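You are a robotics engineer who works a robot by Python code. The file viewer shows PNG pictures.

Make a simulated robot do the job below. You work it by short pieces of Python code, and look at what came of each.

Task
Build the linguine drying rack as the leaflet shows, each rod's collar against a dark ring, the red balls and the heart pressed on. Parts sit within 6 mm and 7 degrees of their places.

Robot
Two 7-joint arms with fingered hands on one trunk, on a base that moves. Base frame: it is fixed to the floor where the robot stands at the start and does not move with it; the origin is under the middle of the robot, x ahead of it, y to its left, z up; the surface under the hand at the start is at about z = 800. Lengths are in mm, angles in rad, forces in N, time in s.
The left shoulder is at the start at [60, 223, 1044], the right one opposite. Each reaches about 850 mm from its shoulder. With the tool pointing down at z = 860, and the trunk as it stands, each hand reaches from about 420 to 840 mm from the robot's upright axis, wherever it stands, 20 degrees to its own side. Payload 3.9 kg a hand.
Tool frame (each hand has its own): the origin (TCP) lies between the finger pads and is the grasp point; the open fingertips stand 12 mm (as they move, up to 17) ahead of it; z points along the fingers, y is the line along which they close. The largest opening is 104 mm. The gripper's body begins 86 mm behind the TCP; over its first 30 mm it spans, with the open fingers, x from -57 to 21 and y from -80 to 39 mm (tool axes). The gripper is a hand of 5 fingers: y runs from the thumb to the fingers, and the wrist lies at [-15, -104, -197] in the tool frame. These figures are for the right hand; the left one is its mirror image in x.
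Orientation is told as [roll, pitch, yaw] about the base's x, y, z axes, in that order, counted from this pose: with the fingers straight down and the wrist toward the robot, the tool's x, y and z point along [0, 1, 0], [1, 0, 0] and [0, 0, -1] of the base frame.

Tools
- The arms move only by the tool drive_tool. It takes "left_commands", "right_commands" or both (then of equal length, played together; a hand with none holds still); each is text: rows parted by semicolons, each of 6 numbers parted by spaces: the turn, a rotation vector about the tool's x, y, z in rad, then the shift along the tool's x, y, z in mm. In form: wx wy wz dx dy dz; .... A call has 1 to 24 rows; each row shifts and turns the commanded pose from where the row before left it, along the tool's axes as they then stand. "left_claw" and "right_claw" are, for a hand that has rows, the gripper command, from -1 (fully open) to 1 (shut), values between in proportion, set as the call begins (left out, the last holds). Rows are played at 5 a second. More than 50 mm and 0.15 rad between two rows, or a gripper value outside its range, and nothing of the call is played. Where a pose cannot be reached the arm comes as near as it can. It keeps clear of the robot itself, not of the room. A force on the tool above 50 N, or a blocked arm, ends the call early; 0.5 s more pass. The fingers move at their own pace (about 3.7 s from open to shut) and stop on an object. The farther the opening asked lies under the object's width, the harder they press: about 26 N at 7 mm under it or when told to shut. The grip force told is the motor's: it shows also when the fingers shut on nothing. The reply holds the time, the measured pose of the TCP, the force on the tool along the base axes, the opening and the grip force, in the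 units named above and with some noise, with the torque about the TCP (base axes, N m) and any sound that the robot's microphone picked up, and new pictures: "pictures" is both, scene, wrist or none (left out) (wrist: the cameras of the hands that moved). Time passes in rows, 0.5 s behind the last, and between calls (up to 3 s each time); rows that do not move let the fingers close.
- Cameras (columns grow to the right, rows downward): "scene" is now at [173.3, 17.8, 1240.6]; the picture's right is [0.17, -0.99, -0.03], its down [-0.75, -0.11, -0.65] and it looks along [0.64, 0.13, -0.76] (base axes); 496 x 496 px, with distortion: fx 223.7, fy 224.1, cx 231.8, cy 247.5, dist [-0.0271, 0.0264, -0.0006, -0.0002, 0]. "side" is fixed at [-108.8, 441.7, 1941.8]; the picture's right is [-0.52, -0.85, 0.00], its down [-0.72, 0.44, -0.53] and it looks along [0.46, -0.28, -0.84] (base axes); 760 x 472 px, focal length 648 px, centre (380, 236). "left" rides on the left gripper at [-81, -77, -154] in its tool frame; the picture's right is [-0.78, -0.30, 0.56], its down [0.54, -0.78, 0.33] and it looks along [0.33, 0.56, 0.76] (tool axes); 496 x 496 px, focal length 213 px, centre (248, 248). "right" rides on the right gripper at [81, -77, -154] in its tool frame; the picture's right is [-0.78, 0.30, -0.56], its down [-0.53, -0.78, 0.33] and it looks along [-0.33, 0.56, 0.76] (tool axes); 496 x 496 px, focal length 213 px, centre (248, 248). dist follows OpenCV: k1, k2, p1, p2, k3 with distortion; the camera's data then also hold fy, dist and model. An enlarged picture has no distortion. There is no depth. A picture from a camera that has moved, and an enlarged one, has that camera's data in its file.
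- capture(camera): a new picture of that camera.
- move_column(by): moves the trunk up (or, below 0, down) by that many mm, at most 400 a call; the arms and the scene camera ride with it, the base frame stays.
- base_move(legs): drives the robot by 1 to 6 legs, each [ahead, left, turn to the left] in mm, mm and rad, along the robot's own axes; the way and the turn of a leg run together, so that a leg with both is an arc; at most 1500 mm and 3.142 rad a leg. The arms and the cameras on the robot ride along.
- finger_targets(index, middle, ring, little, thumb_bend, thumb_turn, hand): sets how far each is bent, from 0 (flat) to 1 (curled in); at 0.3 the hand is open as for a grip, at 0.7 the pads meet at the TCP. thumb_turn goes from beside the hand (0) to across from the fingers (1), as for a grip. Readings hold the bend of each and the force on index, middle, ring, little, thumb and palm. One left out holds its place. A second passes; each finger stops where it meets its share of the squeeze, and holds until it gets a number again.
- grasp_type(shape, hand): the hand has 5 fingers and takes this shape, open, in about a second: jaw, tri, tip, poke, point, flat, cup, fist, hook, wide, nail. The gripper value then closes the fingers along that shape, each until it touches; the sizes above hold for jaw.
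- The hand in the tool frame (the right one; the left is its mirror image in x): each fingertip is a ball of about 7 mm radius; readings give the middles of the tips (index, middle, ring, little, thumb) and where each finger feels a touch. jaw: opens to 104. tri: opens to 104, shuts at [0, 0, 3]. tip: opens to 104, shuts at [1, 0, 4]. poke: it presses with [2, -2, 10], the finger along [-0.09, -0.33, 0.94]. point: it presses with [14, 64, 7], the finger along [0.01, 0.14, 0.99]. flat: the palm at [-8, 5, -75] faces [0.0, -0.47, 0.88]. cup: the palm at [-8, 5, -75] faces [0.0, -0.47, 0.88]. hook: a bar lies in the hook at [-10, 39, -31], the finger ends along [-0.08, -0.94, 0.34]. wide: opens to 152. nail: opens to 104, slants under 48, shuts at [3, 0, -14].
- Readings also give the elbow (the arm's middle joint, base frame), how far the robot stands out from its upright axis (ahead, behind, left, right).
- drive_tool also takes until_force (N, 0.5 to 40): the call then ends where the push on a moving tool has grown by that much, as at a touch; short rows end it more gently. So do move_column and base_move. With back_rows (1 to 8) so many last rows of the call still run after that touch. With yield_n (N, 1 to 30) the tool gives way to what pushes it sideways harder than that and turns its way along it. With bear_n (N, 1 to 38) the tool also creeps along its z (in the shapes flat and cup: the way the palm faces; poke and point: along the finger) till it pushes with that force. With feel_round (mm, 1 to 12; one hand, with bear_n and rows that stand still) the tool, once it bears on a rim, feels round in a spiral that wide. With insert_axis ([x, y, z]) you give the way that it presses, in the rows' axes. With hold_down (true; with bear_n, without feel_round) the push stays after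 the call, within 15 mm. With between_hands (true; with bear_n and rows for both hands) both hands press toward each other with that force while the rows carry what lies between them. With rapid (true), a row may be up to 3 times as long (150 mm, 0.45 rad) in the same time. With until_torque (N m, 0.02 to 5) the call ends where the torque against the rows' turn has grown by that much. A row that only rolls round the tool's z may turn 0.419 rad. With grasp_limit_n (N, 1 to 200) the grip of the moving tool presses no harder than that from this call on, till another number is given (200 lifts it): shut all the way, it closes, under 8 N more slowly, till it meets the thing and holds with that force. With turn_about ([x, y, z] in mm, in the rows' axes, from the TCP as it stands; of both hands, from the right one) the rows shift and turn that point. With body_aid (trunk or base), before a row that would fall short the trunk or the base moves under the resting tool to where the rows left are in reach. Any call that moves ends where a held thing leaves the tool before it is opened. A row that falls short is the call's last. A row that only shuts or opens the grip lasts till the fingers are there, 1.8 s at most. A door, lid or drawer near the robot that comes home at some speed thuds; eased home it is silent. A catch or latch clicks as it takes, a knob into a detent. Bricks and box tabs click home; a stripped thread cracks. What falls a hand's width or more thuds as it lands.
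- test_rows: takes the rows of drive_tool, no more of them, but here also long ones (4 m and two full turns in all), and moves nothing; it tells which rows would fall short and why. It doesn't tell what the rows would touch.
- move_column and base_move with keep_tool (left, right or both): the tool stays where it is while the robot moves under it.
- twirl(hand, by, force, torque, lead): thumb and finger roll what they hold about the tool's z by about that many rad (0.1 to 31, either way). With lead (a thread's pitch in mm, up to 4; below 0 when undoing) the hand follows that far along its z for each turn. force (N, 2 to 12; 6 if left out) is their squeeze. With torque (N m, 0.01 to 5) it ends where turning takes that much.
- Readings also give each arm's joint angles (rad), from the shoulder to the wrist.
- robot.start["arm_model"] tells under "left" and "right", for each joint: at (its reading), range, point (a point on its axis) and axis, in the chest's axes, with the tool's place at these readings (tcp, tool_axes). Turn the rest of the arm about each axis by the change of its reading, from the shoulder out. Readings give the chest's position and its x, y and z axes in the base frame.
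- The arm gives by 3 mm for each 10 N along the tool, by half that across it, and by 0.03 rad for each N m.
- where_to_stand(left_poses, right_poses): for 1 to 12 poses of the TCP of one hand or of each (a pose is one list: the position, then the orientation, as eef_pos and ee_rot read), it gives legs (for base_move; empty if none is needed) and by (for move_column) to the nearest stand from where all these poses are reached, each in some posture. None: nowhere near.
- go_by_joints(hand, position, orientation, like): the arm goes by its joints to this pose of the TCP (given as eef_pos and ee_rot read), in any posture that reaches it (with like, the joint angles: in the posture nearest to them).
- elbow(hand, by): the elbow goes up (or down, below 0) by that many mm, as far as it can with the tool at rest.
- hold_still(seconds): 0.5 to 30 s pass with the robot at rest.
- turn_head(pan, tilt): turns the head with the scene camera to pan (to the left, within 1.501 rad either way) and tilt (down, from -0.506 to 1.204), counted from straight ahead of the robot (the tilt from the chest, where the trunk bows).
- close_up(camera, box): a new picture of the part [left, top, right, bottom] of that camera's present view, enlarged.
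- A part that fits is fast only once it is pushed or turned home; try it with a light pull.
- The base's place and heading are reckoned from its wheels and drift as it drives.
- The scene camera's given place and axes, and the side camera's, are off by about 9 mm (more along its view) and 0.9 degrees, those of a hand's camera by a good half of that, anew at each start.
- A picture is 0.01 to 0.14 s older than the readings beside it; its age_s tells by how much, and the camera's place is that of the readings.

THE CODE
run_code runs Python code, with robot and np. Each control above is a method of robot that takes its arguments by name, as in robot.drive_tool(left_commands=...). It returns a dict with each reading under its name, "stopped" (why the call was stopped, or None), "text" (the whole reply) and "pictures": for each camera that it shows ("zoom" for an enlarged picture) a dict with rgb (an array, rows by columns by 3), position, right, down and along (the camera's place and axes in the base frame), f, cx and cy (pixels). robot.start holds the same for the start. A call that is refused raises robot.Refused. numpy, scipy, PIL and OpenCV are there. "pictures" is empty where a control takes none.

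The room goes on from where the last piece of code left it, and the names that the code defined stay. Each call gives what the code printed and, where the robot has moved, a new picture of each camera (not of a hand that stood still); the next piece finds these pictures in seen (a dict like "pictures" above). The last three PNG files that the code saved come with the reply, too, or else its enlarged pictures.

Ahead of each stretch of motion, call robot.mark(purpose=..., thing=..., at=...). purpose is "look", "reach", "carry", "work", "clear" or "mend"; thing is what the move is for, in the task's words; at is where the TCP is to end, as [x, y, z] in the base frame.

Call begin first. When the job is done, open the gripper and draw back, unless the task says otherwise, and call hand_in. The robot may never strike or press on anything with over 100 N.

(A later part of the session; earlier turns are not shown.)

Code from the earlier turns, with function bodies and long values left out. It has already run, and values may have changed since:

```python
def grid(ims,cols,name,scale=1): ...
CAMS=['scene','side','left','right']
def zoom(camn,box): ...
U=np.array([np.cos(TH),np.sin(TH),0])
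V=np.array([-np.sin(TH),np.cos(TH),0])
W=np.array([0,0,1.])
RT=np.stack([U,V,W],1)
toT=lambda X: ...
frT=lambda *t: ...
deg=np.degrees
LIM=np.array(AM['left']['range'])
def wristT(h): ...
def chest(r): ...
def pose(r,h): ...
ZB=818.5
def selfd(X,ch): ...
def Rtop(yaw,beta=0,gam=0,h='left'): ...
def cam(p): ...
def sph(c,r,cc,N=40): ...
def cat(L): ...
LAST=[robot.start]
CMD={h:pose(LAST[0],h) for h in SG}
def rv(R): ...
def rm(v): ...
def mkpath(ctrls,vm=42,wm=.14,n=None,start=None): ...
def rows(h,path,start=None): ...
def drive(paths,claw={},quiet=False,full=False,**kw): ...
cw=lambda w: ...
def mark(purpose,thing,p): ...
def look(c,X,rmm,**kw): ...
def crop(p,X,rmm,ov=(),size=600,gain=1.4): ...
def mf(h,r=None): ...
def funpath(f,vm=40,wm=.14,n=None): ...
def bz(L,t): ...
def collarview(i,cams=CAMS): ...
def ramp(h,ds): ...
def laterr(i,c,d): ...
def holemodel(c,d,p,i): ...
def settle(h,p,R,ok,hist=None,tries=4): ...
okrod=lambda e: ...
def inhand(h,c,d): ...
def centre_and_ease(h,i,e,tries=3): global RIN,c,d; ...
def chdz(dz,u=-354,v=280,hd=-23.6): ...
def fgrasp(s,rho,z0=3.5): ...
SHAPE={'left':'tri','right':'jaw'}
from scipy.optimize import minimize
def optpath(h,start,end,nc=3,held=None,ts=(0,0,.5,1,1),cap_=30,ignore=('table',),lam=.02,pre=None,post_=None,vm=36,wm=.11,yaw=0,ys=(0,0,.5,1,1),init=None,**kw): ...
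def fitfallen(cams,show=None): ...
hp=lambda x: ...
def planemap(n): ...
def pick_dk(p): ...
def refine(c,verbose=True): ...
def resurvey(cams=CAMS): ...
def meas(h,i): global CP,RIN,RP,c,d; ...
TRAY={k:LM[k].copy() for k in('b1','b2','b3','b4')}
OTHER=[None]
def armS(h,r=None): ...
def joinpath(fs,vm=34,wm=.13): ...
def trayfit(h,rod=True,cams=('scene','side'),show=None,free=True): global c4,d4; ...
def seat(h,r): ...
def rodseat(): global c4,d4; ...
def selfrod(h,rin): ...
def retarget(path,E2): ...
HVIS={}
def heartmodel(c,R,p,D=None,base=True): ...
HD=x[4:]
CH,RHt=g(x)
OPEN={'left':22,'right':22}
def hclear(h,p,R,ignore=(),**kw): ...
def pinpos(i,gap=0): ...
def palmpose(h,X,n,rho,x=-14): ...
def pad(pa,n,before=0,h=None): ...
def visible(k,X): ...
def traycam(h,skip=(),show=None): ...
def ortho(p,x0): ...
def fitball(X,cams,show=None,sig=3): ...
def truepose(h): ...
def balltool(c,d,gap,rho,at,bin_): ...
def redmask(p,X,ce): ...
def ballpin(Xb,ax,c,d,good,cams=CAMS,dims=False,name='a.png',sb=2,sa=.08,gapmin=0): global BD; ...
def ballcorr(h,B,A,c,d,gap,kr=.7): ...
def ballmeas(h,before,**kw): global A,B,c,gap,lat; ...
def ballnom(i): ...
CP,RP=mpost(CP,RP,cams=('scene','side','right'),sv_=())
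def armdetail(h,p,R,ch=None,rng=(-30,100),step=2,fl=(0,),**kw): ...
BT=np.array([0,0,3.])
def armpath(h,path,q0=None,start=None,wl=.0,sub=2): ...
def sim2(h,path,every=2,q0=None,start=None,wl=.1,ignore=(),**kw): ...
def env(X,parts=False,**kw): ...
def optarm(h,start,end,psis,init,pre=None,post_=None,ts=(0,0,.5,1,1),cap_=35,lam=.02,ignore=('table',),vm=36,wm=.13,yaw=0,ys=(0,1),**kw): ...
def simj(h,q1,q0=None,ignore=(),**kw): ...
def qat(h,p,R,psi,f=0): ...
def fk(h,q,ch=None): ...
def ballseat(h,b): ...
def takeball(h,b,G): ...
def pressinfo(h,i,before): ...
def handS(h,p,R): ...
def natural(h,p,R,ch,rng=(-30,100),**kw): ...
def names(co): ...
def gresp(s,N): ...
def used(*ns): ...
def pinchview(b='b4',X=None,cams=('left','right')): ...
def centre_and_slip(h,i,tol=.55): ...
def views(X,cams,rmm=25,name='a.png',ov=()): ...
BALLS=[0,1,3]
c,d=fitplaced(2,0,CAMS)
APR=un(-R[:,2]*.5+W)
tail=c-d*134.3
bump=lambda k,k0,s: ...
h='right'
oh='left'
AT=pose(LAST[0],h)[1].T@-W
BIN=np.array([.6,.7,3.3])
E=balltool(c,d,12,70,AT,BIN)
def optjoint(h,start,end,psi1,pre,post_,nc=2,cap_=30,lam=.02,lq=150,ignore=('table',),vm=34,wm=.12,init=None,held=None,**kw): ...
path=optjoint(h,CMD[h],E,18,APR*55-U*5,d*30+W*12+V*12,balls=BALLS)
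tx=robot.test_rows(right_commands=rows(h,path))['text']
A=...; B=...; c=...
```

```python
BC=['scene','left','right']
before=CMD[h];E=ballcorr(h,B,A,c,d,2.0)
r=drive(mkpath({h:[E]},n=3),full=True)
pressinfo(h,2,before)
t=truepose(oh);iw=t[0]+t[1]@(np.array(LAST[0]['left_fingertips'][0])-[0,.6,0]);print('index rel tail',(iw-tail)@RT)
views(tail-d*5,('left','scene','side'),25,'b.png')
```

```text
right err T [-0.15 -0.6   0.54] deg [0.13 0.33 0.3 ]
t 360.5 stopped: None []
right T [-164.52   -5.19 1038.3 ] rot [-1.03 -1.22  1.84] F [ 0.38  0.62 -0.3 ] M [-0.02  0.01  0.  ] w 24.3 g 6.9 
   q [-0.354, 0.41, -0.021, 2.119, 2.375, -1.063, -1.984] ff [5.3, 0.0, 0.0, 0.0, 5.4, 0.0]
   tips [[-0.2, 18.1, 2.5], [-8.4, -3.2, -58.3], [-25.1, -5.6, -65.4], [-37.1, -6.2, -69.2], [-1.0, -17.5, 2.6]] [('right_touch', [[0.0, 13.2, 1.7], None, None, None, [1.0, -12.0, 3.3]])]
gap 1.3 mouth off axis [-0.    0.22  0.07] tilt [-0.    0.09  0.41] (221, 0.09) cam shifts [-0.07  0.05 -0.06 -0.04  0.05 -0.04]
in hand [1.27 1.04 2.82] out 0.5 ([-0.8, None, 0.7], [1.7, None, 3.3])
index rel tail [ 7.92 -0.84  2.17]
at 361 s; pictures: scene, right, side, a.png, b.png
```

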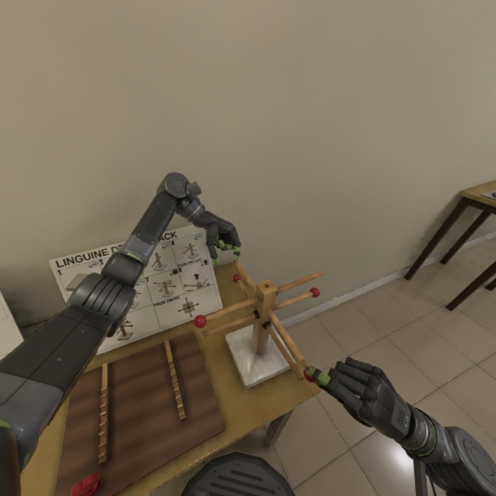

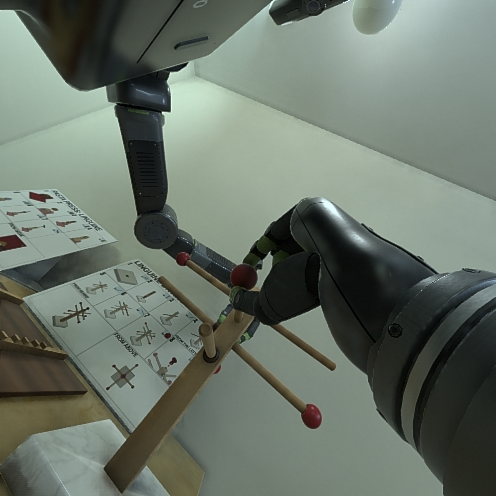

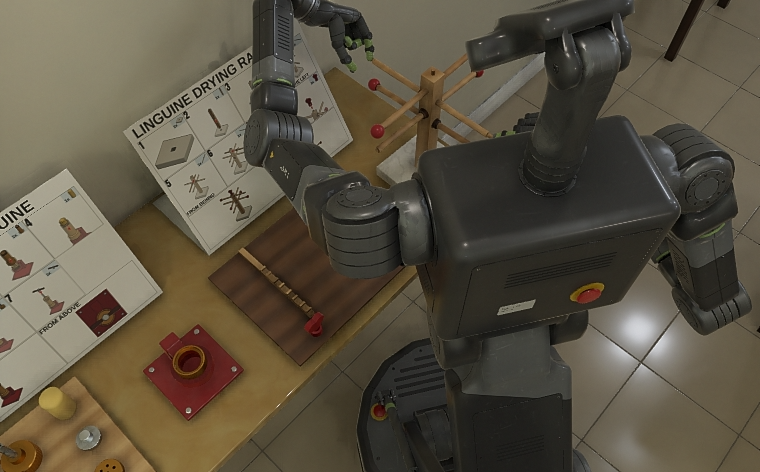

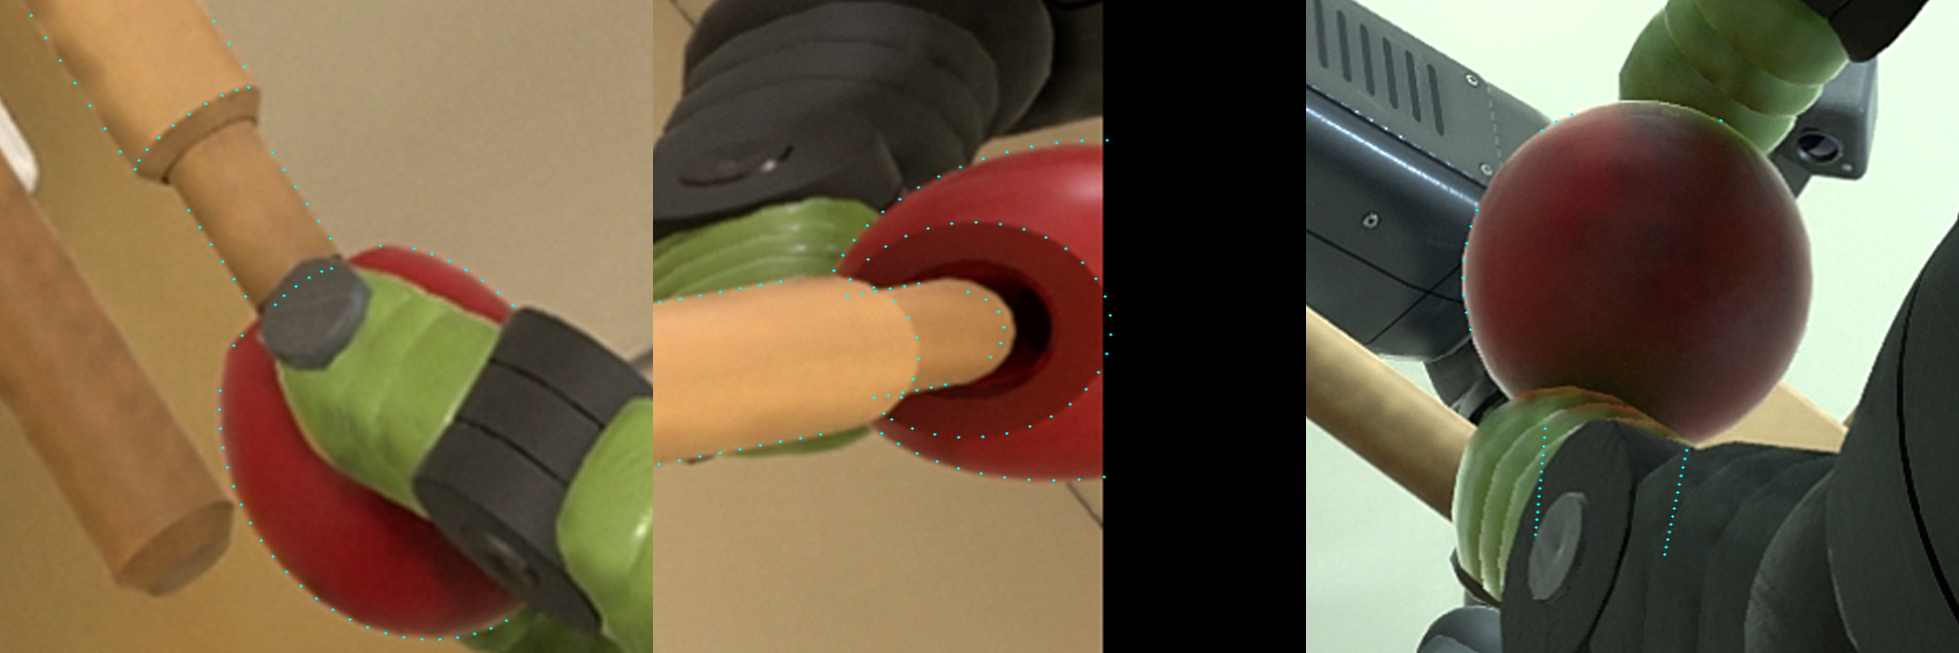

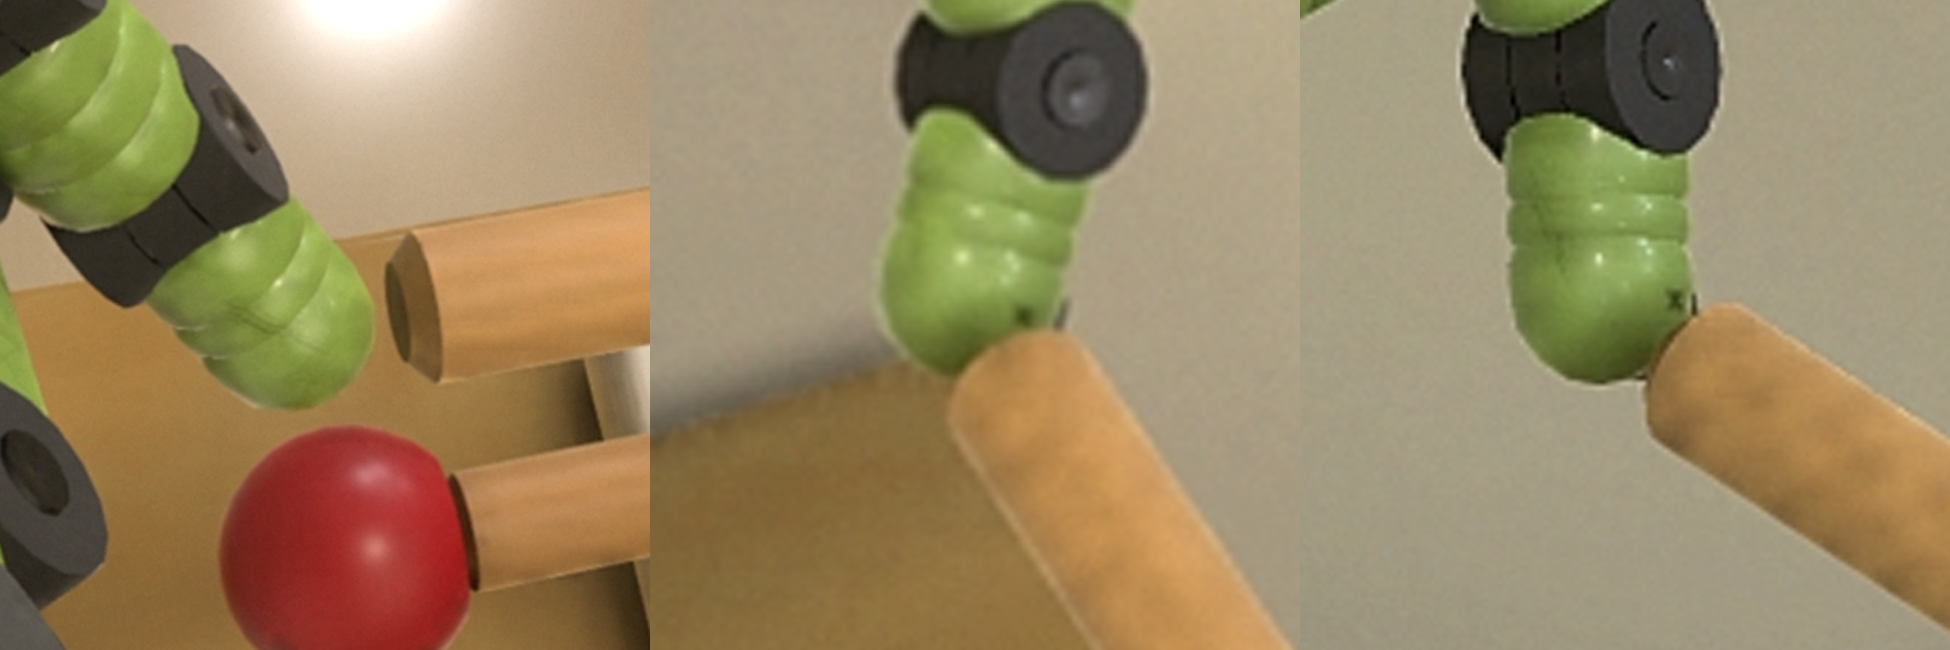

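```python
print(centre_and_slip(h,2),mf(oh),LAST[0][oh+'_finger forces'])
```

```text
right err T [ 0.58 -0.17 -0.82] deg [0.13 0.31 0.13]
t 361.7 stopped: None []
right T [-157.99   -4.78 1036.9 ] rot [-1.03 -1.22  1.84] F [ 0.46  0.19 -0.1 ] M [-0.05  0.02  0.01] w 24.3 g 7.0 
   q [-0.335, 0.407, -0.033, 2.11, 2.367, -1.056, -1.979] ff [5.4, 0.1, 0.0, 0.1, 5.4, 0.0]
   tips [[-0.2, 18.1, 2.5], [-8.4, -3.2, -58.3], [-25.1, -5.6, -65.4], [-37.1, -6.2, -69.2], [-1.0, -17.5, 2.6]] [('right_touch', [[-0.2, 13.0, 1.6], None, None, None, [0.2, -11.6, 2.9]])]
gap -4.2 mouth off axis [-0.    0.08  0.  ] tilt [-0.    0.12  0.37] (210, 0.09) cam shifts [-0.09  0.07 -0.06 -0.02  0.09 -0.03]
in hand [1.2  1.04 2.88] out 0.5 ([-0.9, None, 0.3], [1.6, None, 2.9])
True [-0.04  0.22  0.  ] [0.1, 0.0, 0.0, 0.0, 0.0, 0.0]
at 362 s; pictures: scene, right, side, a.png
```

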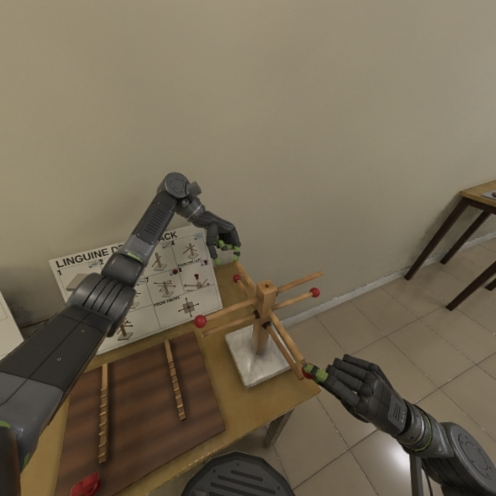

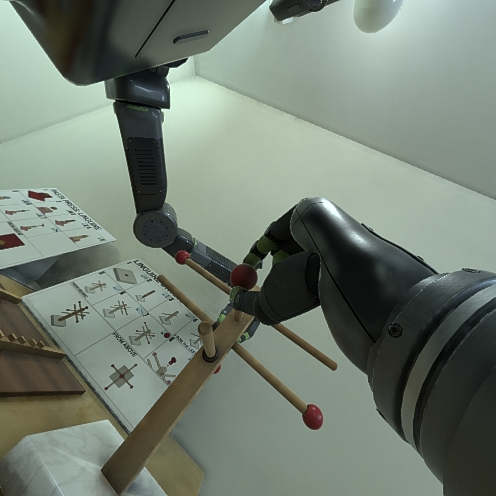

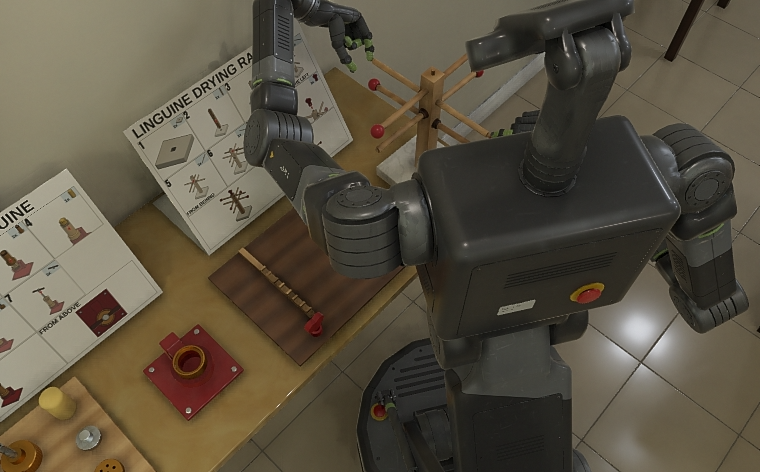

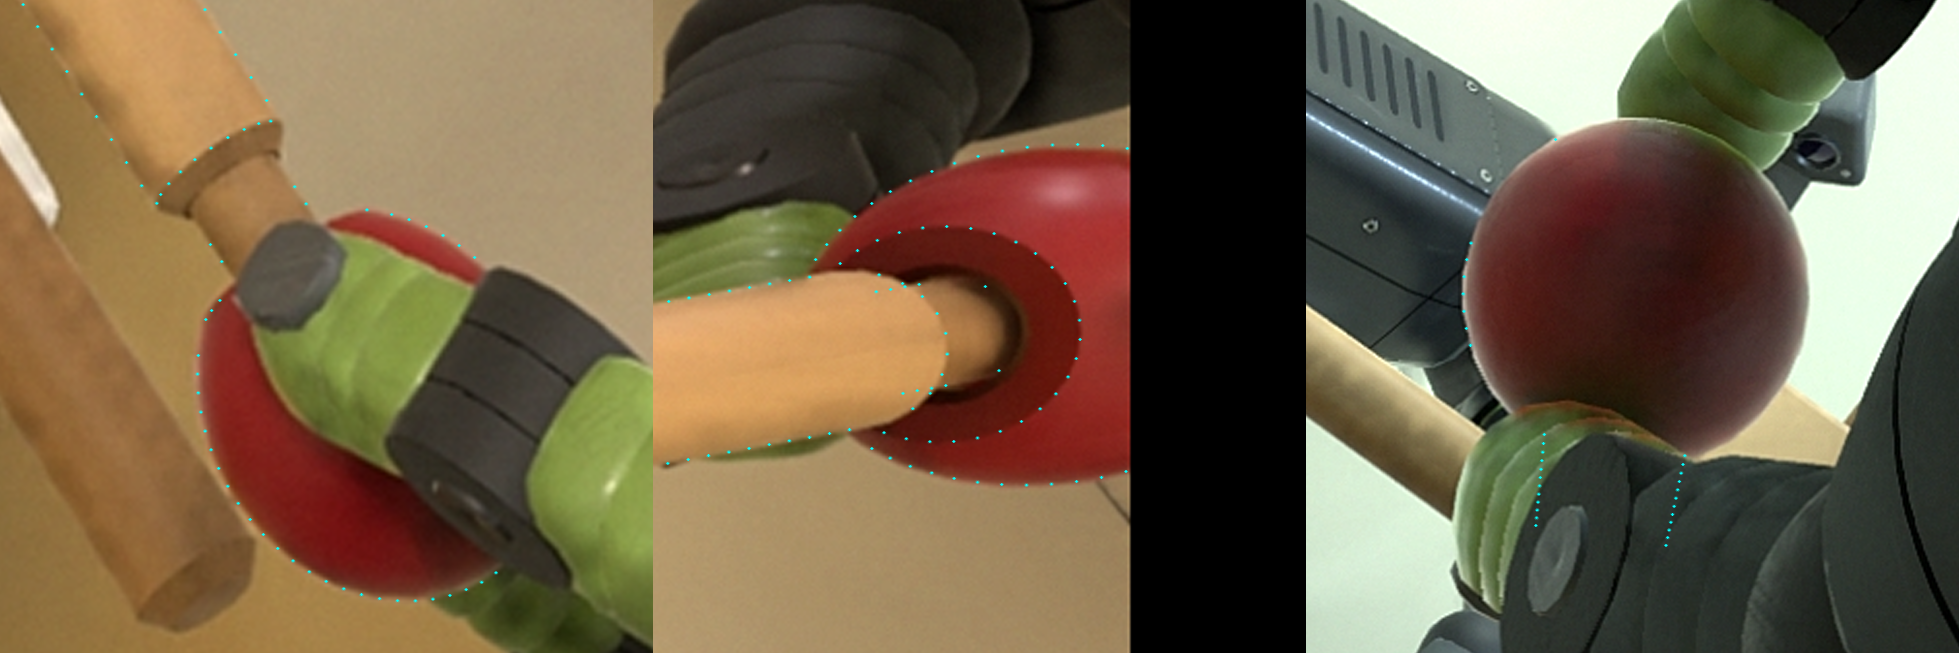

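```python
before=CMD[h]
r=drive({h:ramp(h,[-d*x for x in (2,4.2,6.1,7.2)])},until_force=3,full=True);print('back F',mf(oh),r[oh+'_finger forces'],seat(h,r))
if not r['stopped']:
    r=drive({h:ramp(h,[-d*x for x in (.3,1.2,2.4,3.6,4.8,6,7.2,8.4)])},claw={h:1},grasp_limit_n=17,until_force=8,full=True);print('back F',mf(oh),r[oh+'_finger forces'],r[oh+'_touch'],r[oh+'_fingertips'][0],seat(h,r))
views(ballnom(2)[0]-d*10,['scene','side','left']);views(tail-d*8,('left','scene','side'),25,'b.png')
```

```text
right err T [ 0.53  0.88 -0.31] deg [0.07 0.33 0.3 ]
t 363.0 stopped: None []
right T [-150.84   -3.6  1037.4 ] rot [-1.03 -1.22  1.84] F [0.59 0.67 0.1 ] M [ 0.01 -0.04  0.01] w 20.7 g 7.3 
   q [-0.314, 0.398, -0.049, 2.1, 2.354, -1.047, -1.974] ff [5.3, 0.1, 0.0, 0.0, 5.4, 0.1]
   tips [[0.0, 17.6, 4.0], [-8.4, -2.1, -58.8], [-24.0, -4.6, -65.6], [-36.7, -6.2, -71.0], [1.1, -16.9, 2.8]] [('right_touch', [[-0.6, 14.2, 3.0], None, None, None, [1.3, -10.6, 3.2]])]
back F [-0.1  -0.39 -0.6 ] [0.0, 0.0, 0.0, 0.0, 0.0, 0.1] ([-1.0, None, 0.4], [3.0, None, 3.2])
right err T [-1.67  0.31 -1.8 ] deg [0.13 0.26 0.31]
t 365.2 stopped: None ['heard: snap']
right T [-144.63   -4.04 1035.9 ] rot [-1.03 -1.22  1.85] F [-5.63 -0.14 -0.2 ] M [-0.03 -0.03  0.03] w 20.8 g 17.0 
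   q [-0.288, 0.391, -0.063, 2.086, 2.346, -1.042, -1.965] ff [15.2, 0.0, 0.0, 0.0, 15.2, 0.0]
   tips [[-0.5, 16.9, 3.8], [-9.3, -1.6, -57.9], [-24.6, -4.3, -65.1], [-36.7, -5.0, -69.7], [0.4, -15.5, 1.9]] [('right_touch', [[-0.2, 12.7, 3.0], None, None, None, [1.8, -10.4, 3.0]])]
back F [ 6.04  0.13 -1.  ] [5.4, 0.1, 0.0, 0.1, 0.0, 0.0] [[-3.0, 27.0, 10.2], None, None, None, None] [-0.3, 26.1, 5.1] ([-0.8, None, 1.1], [3.0, None, 3.0])
at 365 s; pictures: scene, right, side, a.png, b.png
```

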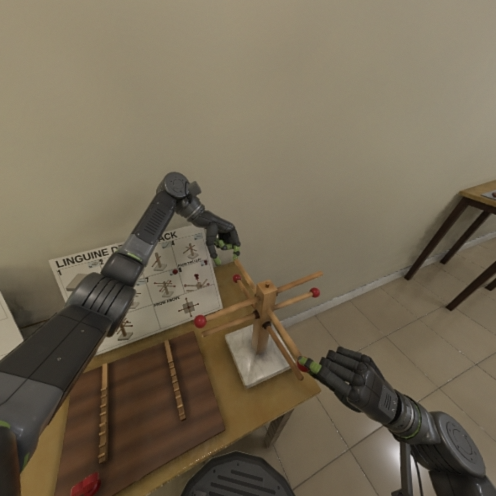

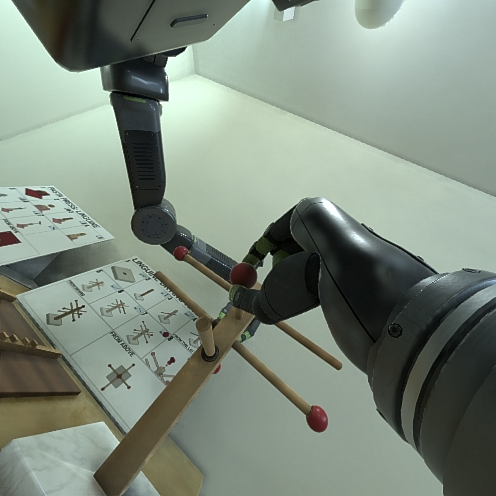

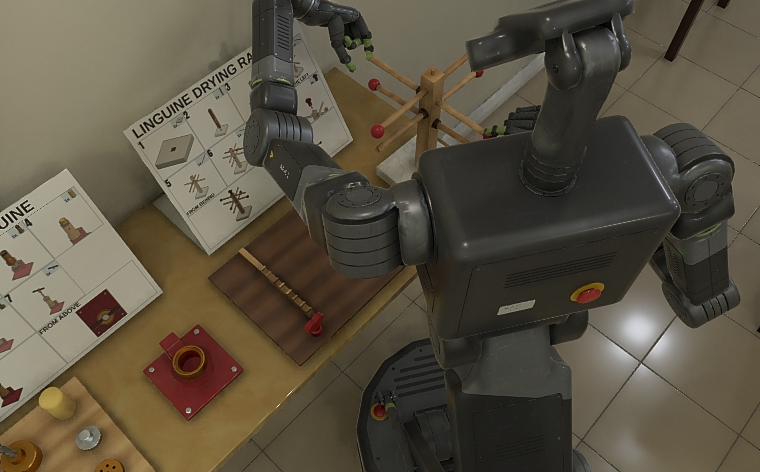

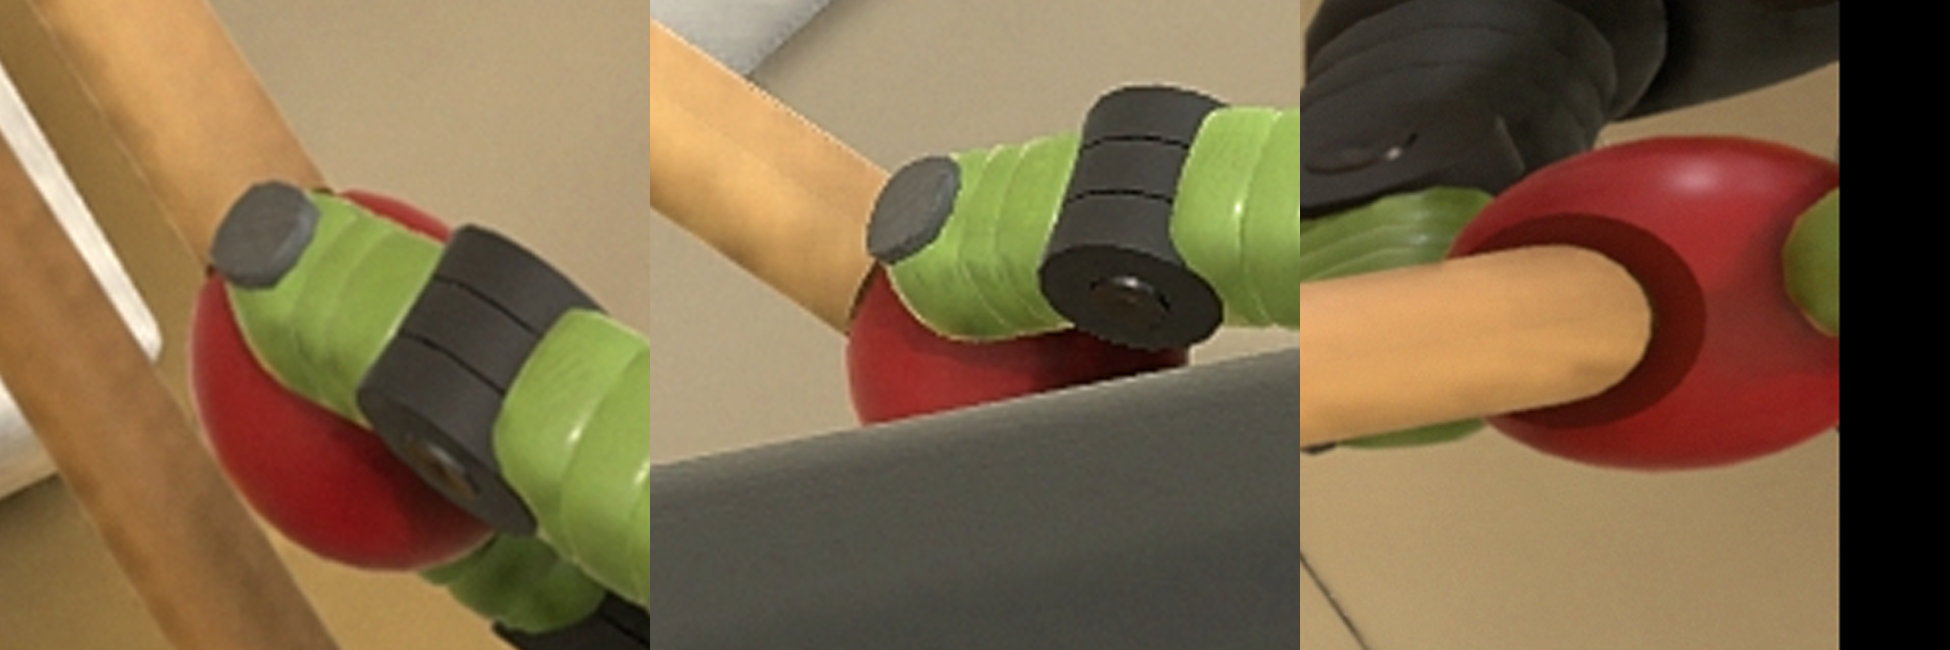

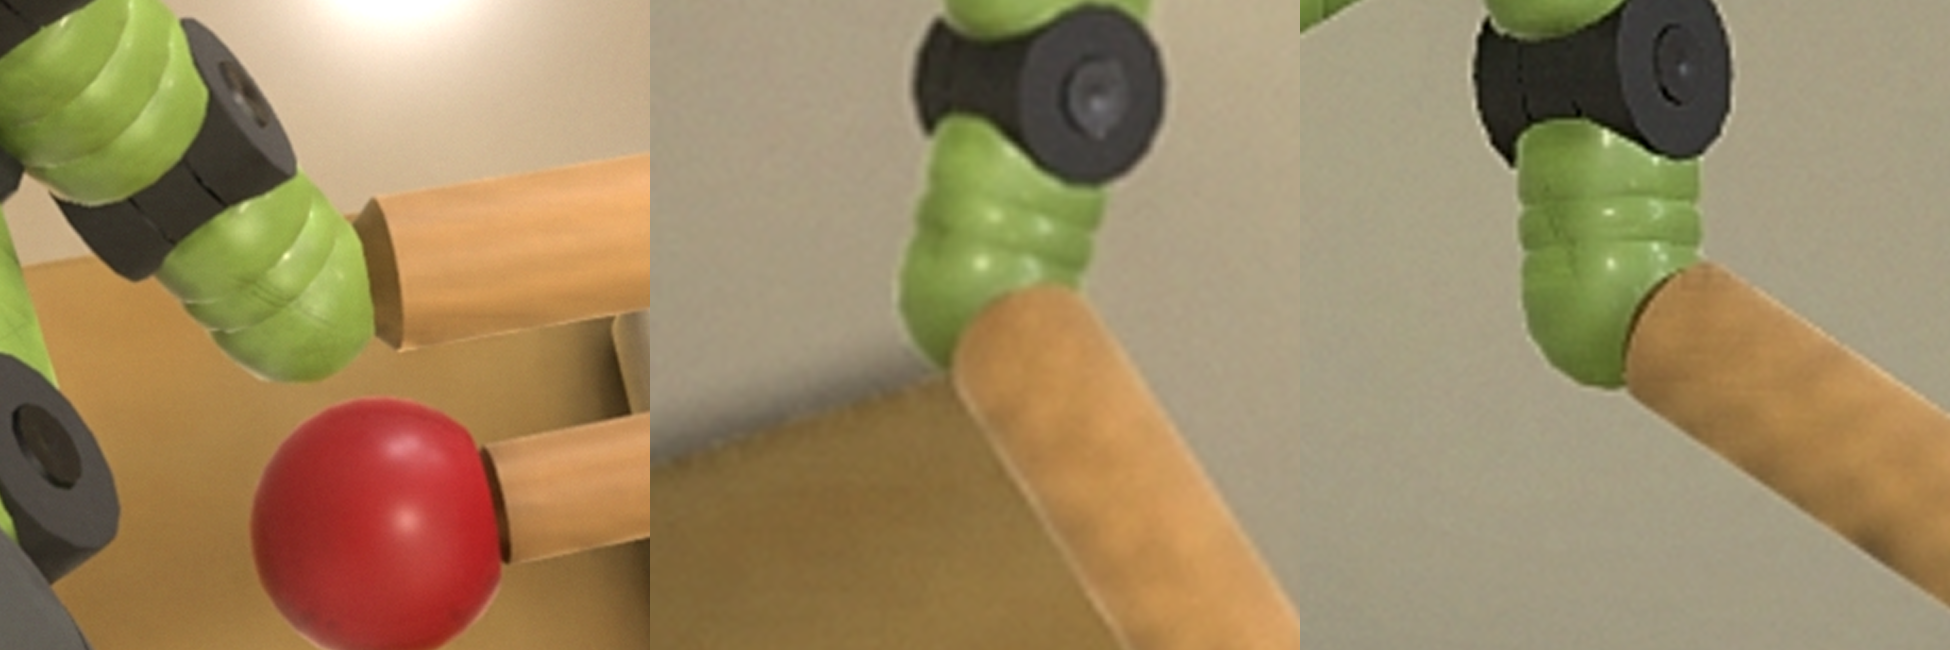

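```python
GOOD={k:refine(k,False) for k in CAMS};bn,dn=ballnom(2)
t=truepose(h);B=fitball(t[0]+t[1]@[1.5,1,2.5],('scene','left','right'));off=B-bn;print('off nominal',off@RT,(B-t[0])@t[1])
mv=-off+W*(off@W)*.5+dn*(2.2+1.1);print(mv@RT)
if 4<mv@dn<10 and np.linalg.norm(mv-dn*(mv@dn))<3:
    mark('work','red ball',CMD[h][0]+mv)
    r=drive({h:ramp(h,[mv*x for x in (.3,.6,.85,1,1,1,1)]),oh:ramp(oh,[-dn*x+V*x*.8 for x in (2,5,8,10,10,10,10)])},full=True);print('F',mf(h),mf(oh),seat(h,r))
    GOOD={k:refine(k,False) for k in CAMS}
    B=fitball(bn,('scene','left','right'));print('off nominal',(B-bn)@RT)
    collarview(2)
```

```text
ball [-142.18   -1.34 1037.89] (139, 0.16)
off nominal [ 5.65  0.13 -0.17] [2.54 1.12 2.04]
[-8.95 -0.16  0.09]
right err T [ 1.07 -0.65  0.71] deg [0.01 0.29 0.07]
left err T [-2.12 -0.54 -0.31] deg [-0.02 -0.15  0.05]
t 367.2 stopped: None []
right T [-150.84   -5.16 1038.5 ] rot [-1.03 -1.22  1.84] F [-0.52 -0.38 -0.4 ] M [-0.07  0.01  0.01] w 20.5 g 16.6 
   q [-0.312, 0.405, -0.051, 2.098, 2.361, -1.044, -1.977] ff [14.8, 0.0, 0.0, 0.1, 14.7, 0.0]
   tips [[-0.5, 16.9, 3.8], [-9.3, -1.6, -57.9], [-24.6, -4.3, -65.1], [-36.7, -5.0, -69.7], [0.4, -15.5, 1.9]] [('right_touch', [[0.1, 12.6, 2.4], None, None, None, [1.8, -11.1, 2.3]])]
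left T [ 169.1    34.33 1045.9 ] rot [-0.66  0.18 -1.23] F [ 0.85 -1.06  0.  ] M [ 0.02 -0.01  0.03] w 36.2 g 0.1 
   q [1.115, 0.302, -0.449, 0.934, 1.358, -1.805, -0.222] ff [0.0, 0.0, 0.0, 0.0, 0.1, 0.1]
   tips [[0.0, 24.3, 4.2], [8.6, -5.0, -47.0], [24.6, -7.0, -54.8], [36.5, -7.9, -61.7], [-0.2, -25.6, 2.8]] []
F [ 0.89 -0.05 -0.15] [-0.17  0.1  -0.16] ([-1.4, None, 0.4], [2.4, None, 2.3])
ball [-147.94   -1.56 1037.64] (137, 0.13)
off nominal [-0.11 -0.1  -0.42]
at 367 s; pictures: scene, right, left, side, a.png
```

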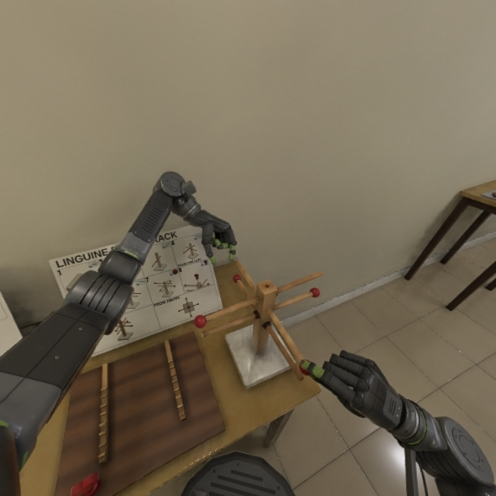

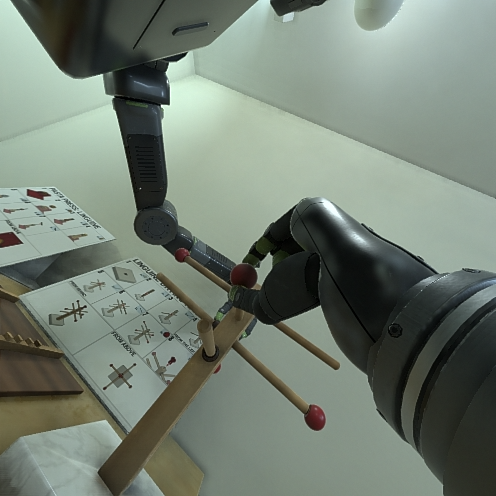

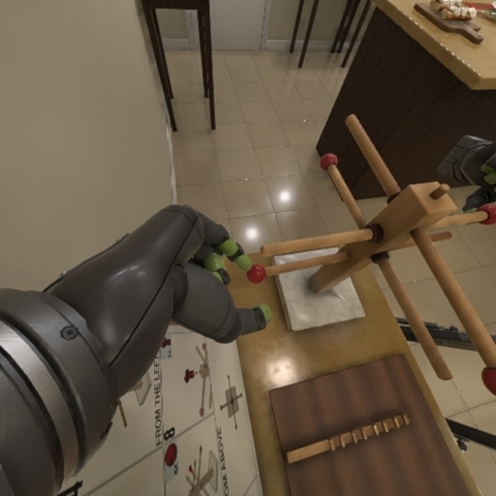

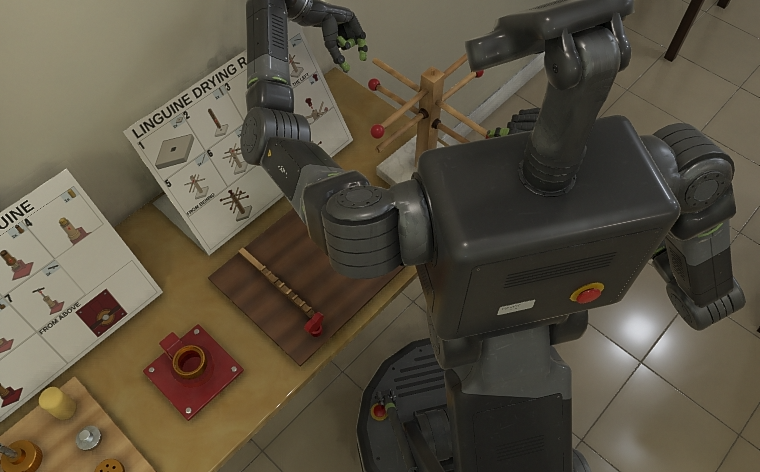

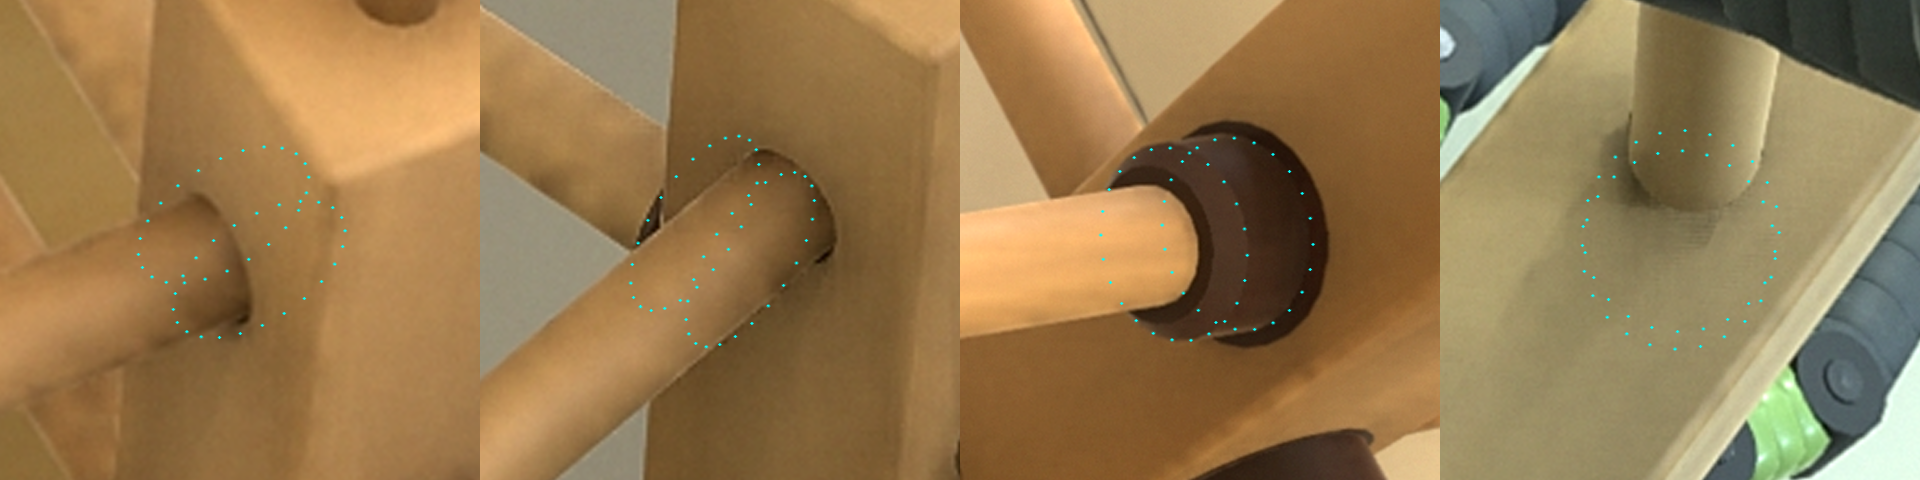

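```python
BALLS=[0,1,2,3];ch=chest(LAST[0]);OTHER[0]=None
grid([zoom('scene',[160,255,226,325]),zoom('side',[285,85,350,175]),zoom('right',[20,300,200,420])],3,'a.png',1.3)
print(HD,toT(CP),deg(rv(RT.T@RP)))
PT=frT(0,0,ZB+269)
for hh in ('right','left'):
    sh0=SHAPE[hh];op0=OPEN[hh];SHAPE[hh]='tri';OPEN[hh]=25
    for yaw in (4.8,184.8):
        for be in (-60,-45,-30,0,30,45):
            R=Rtop(yaw,be,0,hh);p=CH+W*35-R@BT;R2_=Rtop(yaw-4.3,be,0,hh);p2=PT+W*45-R2_@BT
            a_,b_=natural(hh,p,R,ch,rng=(-10,80),balls=BALLS),natural(hh,p2,R2_,ch,rng=(-10,80),balls=BALLS)
            if a_ and b_ and a_[0][0]>0: print(hh,yaw,be,'%s %.0f'%hclear(hh,p,R,ignore=('heart',),balls=BALLS)[::-1],a_[0],'| %s %.0f'%hclear(hh,p2,R2_,balls=BALLS)[::-1],b_[0])
    SHAPE[hh]=sh0;OPEN[hh]=op0
```

```text
[11.1  11.74  8.75 39.26 11.95 14.95] [  0.03   0.01 828.07] [ 0.02 -0.    0.54]
right 4.8 -60 rail 6 (5, 30, array([ 0.38, -0.01, -1.61,  1.61,  0.15, -0.46,  1.48])) | post 17 (101, 35, array([ 0.79,  0.41, -0.47,  1.84,  1.53, -1.3 ,  0.7 ]))
left 184.8 -30 rail 15 (10, 75, array([ 0.02,  1.01, -0.63,  2.15,  1.42, -1.94, -1.39])) | post 20 (-38, 75, array([ 1.59, -0.1 , -1.29,  0.7 ,  2.08, -2.26, -1.26]))
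left 184.8 0 rail 15 (32, 75, array([-0.65,  0.91,  0.17,  2.29,  1.39, -1.79, -1.97])) | post 24 (30, 75, array([ 1.58,  0.26, -1.25,  1.27,  2.15, -1.81, -1.37]))
left 184.8 30 rail 15 (39, 75, array([-0.89,  0.62,  0.55,  2.17,  1.57, -1.74, -2.65])) | post 20 (99, 75, array([ 1.51,  0.58, -1.22,  1.67,  2.15, -1.35, -1.62]))
left 184.8 45 press -22 (10, 65, array([-0.79,  0.42,  0.67,  2.04,  1.63, -1.93, -2.93])) | post 18 (104, 60, array([ 1.2 ,  0.62, -0.9 ,  1.82,  1.98, -1.31, -1.7 ]))
at 367 s; pictures: none, as the robot has not moved
```

```python
grid([zoom('scene',[160,255,226,325]),zoom('side',[285,85,350,175]),zoom('right',[100,335,185,400])],3,'a.png',1)
h='left';oh='right';SHAPE[h]='tri';OPEN[h]=26
for be in (15,22,30):
    R=Rtop(184.8,be,0,h);p=CH+W*35-R@BT;print(be,hclear(h,p,R,ignore=('heart','rail')),natural(h,p,R,ch,rng=(-10,80),balls=BALLS)[0])
R=Rtop(184.8,22,0,h);GH=(CH+W*35-R@BT,R);PH=(GH[0]+W*55,R);SHAPE[h]='tip';OPEN[h]=36
pl=optjoint(h,CMD[h],PH,72,V*45+U*5,W*40,balls=BALLS,cap_=35);print(len(pl));sim2(h,pl+[GH],wl=.3,balls=BALLS,ignore=('table',))
OPEN[oh]=40;Rr_=CMD[oh][1];ER=(frT(-195,-150,1040),Rr_)
pr=mkpath({oh:[(CMD[oh][0]-Rr_[:,2]*70,Rr_),ER]},vm=24)[oh];sim2(oh,pr,wl=.3,balls=BALLS,every=1)
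```

```text
15 (np.float64(24.838486968393113), 'table') (38, 75, array([-0.82,  0.76,  0.42,  2.26,  1.46, -1.75, -2.31]))
22 (np.float64(23.90078317379607), 'table') (40, 75, array([-0.86,  0.69,  0.49,  2.23,  1.51, -1.74, -2.47]))
30 (np.float64(21.225726063959428), 'press') (39, 75, array([-0.89,  0.62,  0.55,  2.17,  1.57, -1.74, -2.65]))
fk err [-0.55 -0.14 -0.69] [-0.51 -0.11 -0.31]
21
0 [ 173.   50. 1042.] [ 1.1   0.35 -0.48  0.95  1.42 -1.79 -0.26] psi 34 jm 0.22 arm wall 43 self 250 hand rod3 21 
2 [ 168.  107. 1018.] [ 0.94  0.53 -0.47  1.17  1.59 -1.73 -0.45] psi 40 jm 0.28 arm wall 51 self 258 hand wall 51 
4 [ 151.  151. 1000.] [ 0.77  0.68 -0.43  1.37  1.73 -1.64 -0.65] psi 45 jm 0.36 arm leaf 61 self 269 hand leaf 61 
6 [126. 185. 988.] [ 0.59  0.81 -0.37  1.56  1.85 -1.55 -0.88] psi 52 jm 0.46 arm leaf 70 self 282 hand leaf 70 
8 [ 93. 214. 977.] [ 0.35  0.91 -0.25  1.73  1.95 -1.45 -1.12] psi 57 jm 0.55 arm leaf 92 self 292 hand rod2 69 
10 [ 52. 248. 959.] [-0.    0.96 -0.02  1.89  2.02 -1.38 -1.42] psi 62 jm 0.62 arm press 101 self 235 hand rod2 75 
12 [ 12. 294. 936.] [-0.37  0.92  0.26  2.03  1.99 -1.4  -1.68] psi 66 jm 0.48 arm press 110 self 179 hand rail 106 
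14 [-27. 343. 919.] [-0.64  0.86  0.47  2.15  1.91 -1.49 -1.91] psi 70 jm 0.36 arm press 114 self 140 hand rail 97 
16 [-62. 385. 912.] [-0.82  0.82  0.61  2.25  1.82 -1.6  -2.1 ] psi 74 jm 0.26 arm press 136 self 128 hand heart 53 
18 [-91. 416. 909.] [-0.93  0.79  0.67  2.33  1.74 -1.7  -2.27] psi 77 jm 0.18 arm press 152 self 129 hand heart 40 
20 [-103.  427.  901.] [-0.97  0.78  0.66  2.35  1.68 -1.73 -2.37] psi 78 jm 0.16 arm press 151 self 128 hand heart 35 
21 [-103.  427.  846.] [-0.92  0.77  0.48  2.23  1.55 -1.64 -2.47] psi 81 jm 0.23 arm press 108 self 129 hand heart 7 
0 [-161.  -10. 1040.] [-0.33  0.4  -0.01  2.1   2.37 -1.07 -1.97] psi 34 jm 0.41 arm ball3 181 self 95 hand ball3 8 
1 [-176.  -25. 1042.] [-0.36  0.4   0.07  2.1   2.39 -1.13 -1.94] psi 36 jm 0.41 arm ball3 201 self 107 hand ball3 20 
2 [-187.  -44. 1044.] [-0.36  0.4   0.13  2.08  2.42 -1.19 -1.91] psi 37 jm 0.43 arm ball3 221 self 125 hand ball3 36 
3 [-194.  -65. 1044.] [-0.34  0.41  0.19  2.04  2.44 -1.24 -1.88] psi 38 jm 0.42 arm ball3 240 self 146 hand ball3 54 
4 [-198.  -86. 1044.] [-0.31  0.41  0.24  1.99  2.45 -1.29 -1.85] psi 37 jm 0.41 arm table 254 self 167 hand ball3 72 
5 [-199. -108. 1043.] [-0.26  0.41  0.27  1.93  2.46 -1.34 -1.83] psi 36 jm 0.41 arm table 263 self 176 hand ball3 90 
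6 [-197. -130. 1042.] [-0.21  0.41  0.31  1.86  2.45 -1.4  -1.79] psi 34 jm 0.41 arm table 273 self 175 hand ball3 108 
7 [-196. -144. 1041.] [-0.17  0.4   0.33  1.81  2.44 -1.43 -1.77] psi 32 jm 0.43 arm table 279 self 173 hand ball3 120 
8 [-195. -150. 1040.] [-0.14  0.39  0.34  1.79  2.42 -1.46 -1.75] psi 31 jm 0.44 arm table 281 self 170 hand ball3 126
at 367 s; pictures: none, as the robot has not moved
```

```python
grid([zoom('scene',[160,255,226,325]),zoom('side',[285,85,350,175]),zoom('right',[100,335,185,400])],3,'b.png',.85)
PH=(GH[0]+W*38,GH[1]);pl=optjoint(h,CMD[h],PH,72,V*45+U*5,W*45,balls=BALLS,cap_=30);print([round(hclear(h,*p_,ignore=('table',),balls=BALLS)[0]) for p_ in pl]);sim2(h,pl,wl=.3,balls=BALLS,ignore=('table',),every=3)
pr_=[(CMD[oh][0]-dn*.6,Rr_)]*3+pr;n_=max(len(pl),len(pr_));PA={h:pad(pl,n_),oh:pad(pr_,n_)}
tx=robot.test_rows(left_commands=rows(h,PA[h]+[GH]),right_commands=rows(oh,PA[oh]+[ER]))['text'];print(tx[:100])
if tx.startswith('every row') and min(hclear(h,*p_,ignore=('table',),balls=BALLS)[0] for p_ in pl)>12:
    mark('reach','heart',GH[0])
    r=drive(PA,claw={oh:cw(44)},full=True)
    if not r['stopped']:
        traycam(h);t=truepose(h);res0=t[0]-CMD[h][0];print('true-cmd',res0@RT,deg(rv(t[1]@CMD[h][1].T))@RT)
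        GOOD={k:refine(k,False) for k in ('scene','side','right')};tips=t[0]+np.array(r['left_fingertips'])[[0,4]]@t[1].T;ims=[]
        for k in CAMS:
            try:
                HVIS.clear();p=look(k,CH+W*42,56);cc=cam(p)[0];ims.append(crop(p,CH+W*42,50,[heartmodel(CH,RHt,p)[0],np.r_[sph(tips[0],7.3,cc,24)[0],sph(tips[1],7.3,cc,24)[0]]],size=490,gain=1.8))
            except Exception as e: print(k,e)
        grid(ims,4,'a.png')
```

```text
fk err [-0.55 -0.14 -0.69] [-0.54 -0.12 -0.31]
[20, 31, 44, 57, 55, 59, 68, 71, 58, 56, 70, 87, 104, 104, 91, 61, 38, 27, 25, 21]
0 [ 172.   51. 1041.] [ 1.1   0.35 -0.48  0.95  1.43 -1.79 -0.27] psi 34 jm 0.22 arm wall 43 self 249 hand rod3 20 
3 [ 154.  123. 1003.] [ 0.85  0.6  -0.46  1.27  1.68 -1.68 -0.57] psi 42 jm 0.33 arm leaf 57 self 260 hand leaf 57 
6 [118. 177. 982.] [ 0.59  0.8  -0.39  1.55  1.86 -1.54 -0.91] psi 52 jm 0.47 arm leaf 68 self 278 hand leaf 68 
9 [ 66. 224. 965.] [ 0.22  0.95 -0.2   1.83  1.99 -1.41 -1.29] psi 60 jm 0.60 arm press 104 self 259 hand rod2 56 
12 [  3. 291. 934.] [-0.36  0.98  0.21  2.07  1.97 -1.38 -1.72] psi 69 jm 0.44 arm press 119 self 168 hand rail 104 
15 [-55. 367. 907.] [-0.77  0.87  0.52  2.24  1.82 -1.53 -2.07] psi 74 jm 0.28 arm press 130 self 123 hand heart 61 
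18 [-100.  423.  892.] [-0.96  0.8   0.62  2.32  1.67 -1.69 -2.36] psi 79 jm 0.19 arm press 144 self 127 hand heart 25 
19 [-103.  427.  884.] [-0.97  0.79  0.6   2.31  1.64 -1.69 -2.4 ] psi 80 jm 0.19 arm press 139 self 128 hand heart 21 
every row is in reach
left fingertips at the last pose, as now bent (base frame): [[367.0, 270.0, 84
left err T [-0.7  -2.71 -0.18] deg [-0.13  0.1   0.13]
right err T [-0.32  0.03  0.4 ] deg [-0.21 -0.16  0.21]
t 372.4 stopped: None []
left T [-104.02  424.28  883.8 ] rot [ 0.39 -0.   -2.79] F [ 0.29 -0.08 -0.2 ] M [ 0.01 -0.   -0.02] w 36.2 g 0.1 
   q [-0.911, 0.731, 0.593, 2.316, 1.613, -1.761, -2.389] ff [0.1, 0.0, 0.0, 0.1, 0.0, 0.1]
   tips [[0.0, 24.3, 4.2], [8.6, -5.0, -47.0], [24.6, -7.0, -54.8], [36.5, -7.9, -61.7], [-0.2, -25.6, 2.8]] []
right T [-195.32 -149.97 1040.4 ] rot [-1.05 -1.22  1.87] F [-0.06  0.95 -0.2 ] M [-0.02  0.01 -0.02] w 44.1 g 0.0 
   q [-0.183, 0.515, 0.246, 1.78, 2.546, -1.379, -1.869] ff [0.0, 0.0, 0.0, 0.0, 0.0, 0.0]
   tips [[-0.5, 27.9, 3.7], [-9.1, -3.9, -47.4], [-25.0, -6.4, -55.3], [-36.2, -7.8, -62.0], [0.2, -30.2, 2.6]] []
['heart'] dk [-0.75 -1.21 -0.41] [-0.06 -0.42  0.25] (90, 0.03)
true-cmd [-0.24  0.27  0.16] [-0.08  0.01  0.05]
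at 372 s; pictures: scene, right, left, side, b.png, a.png
```

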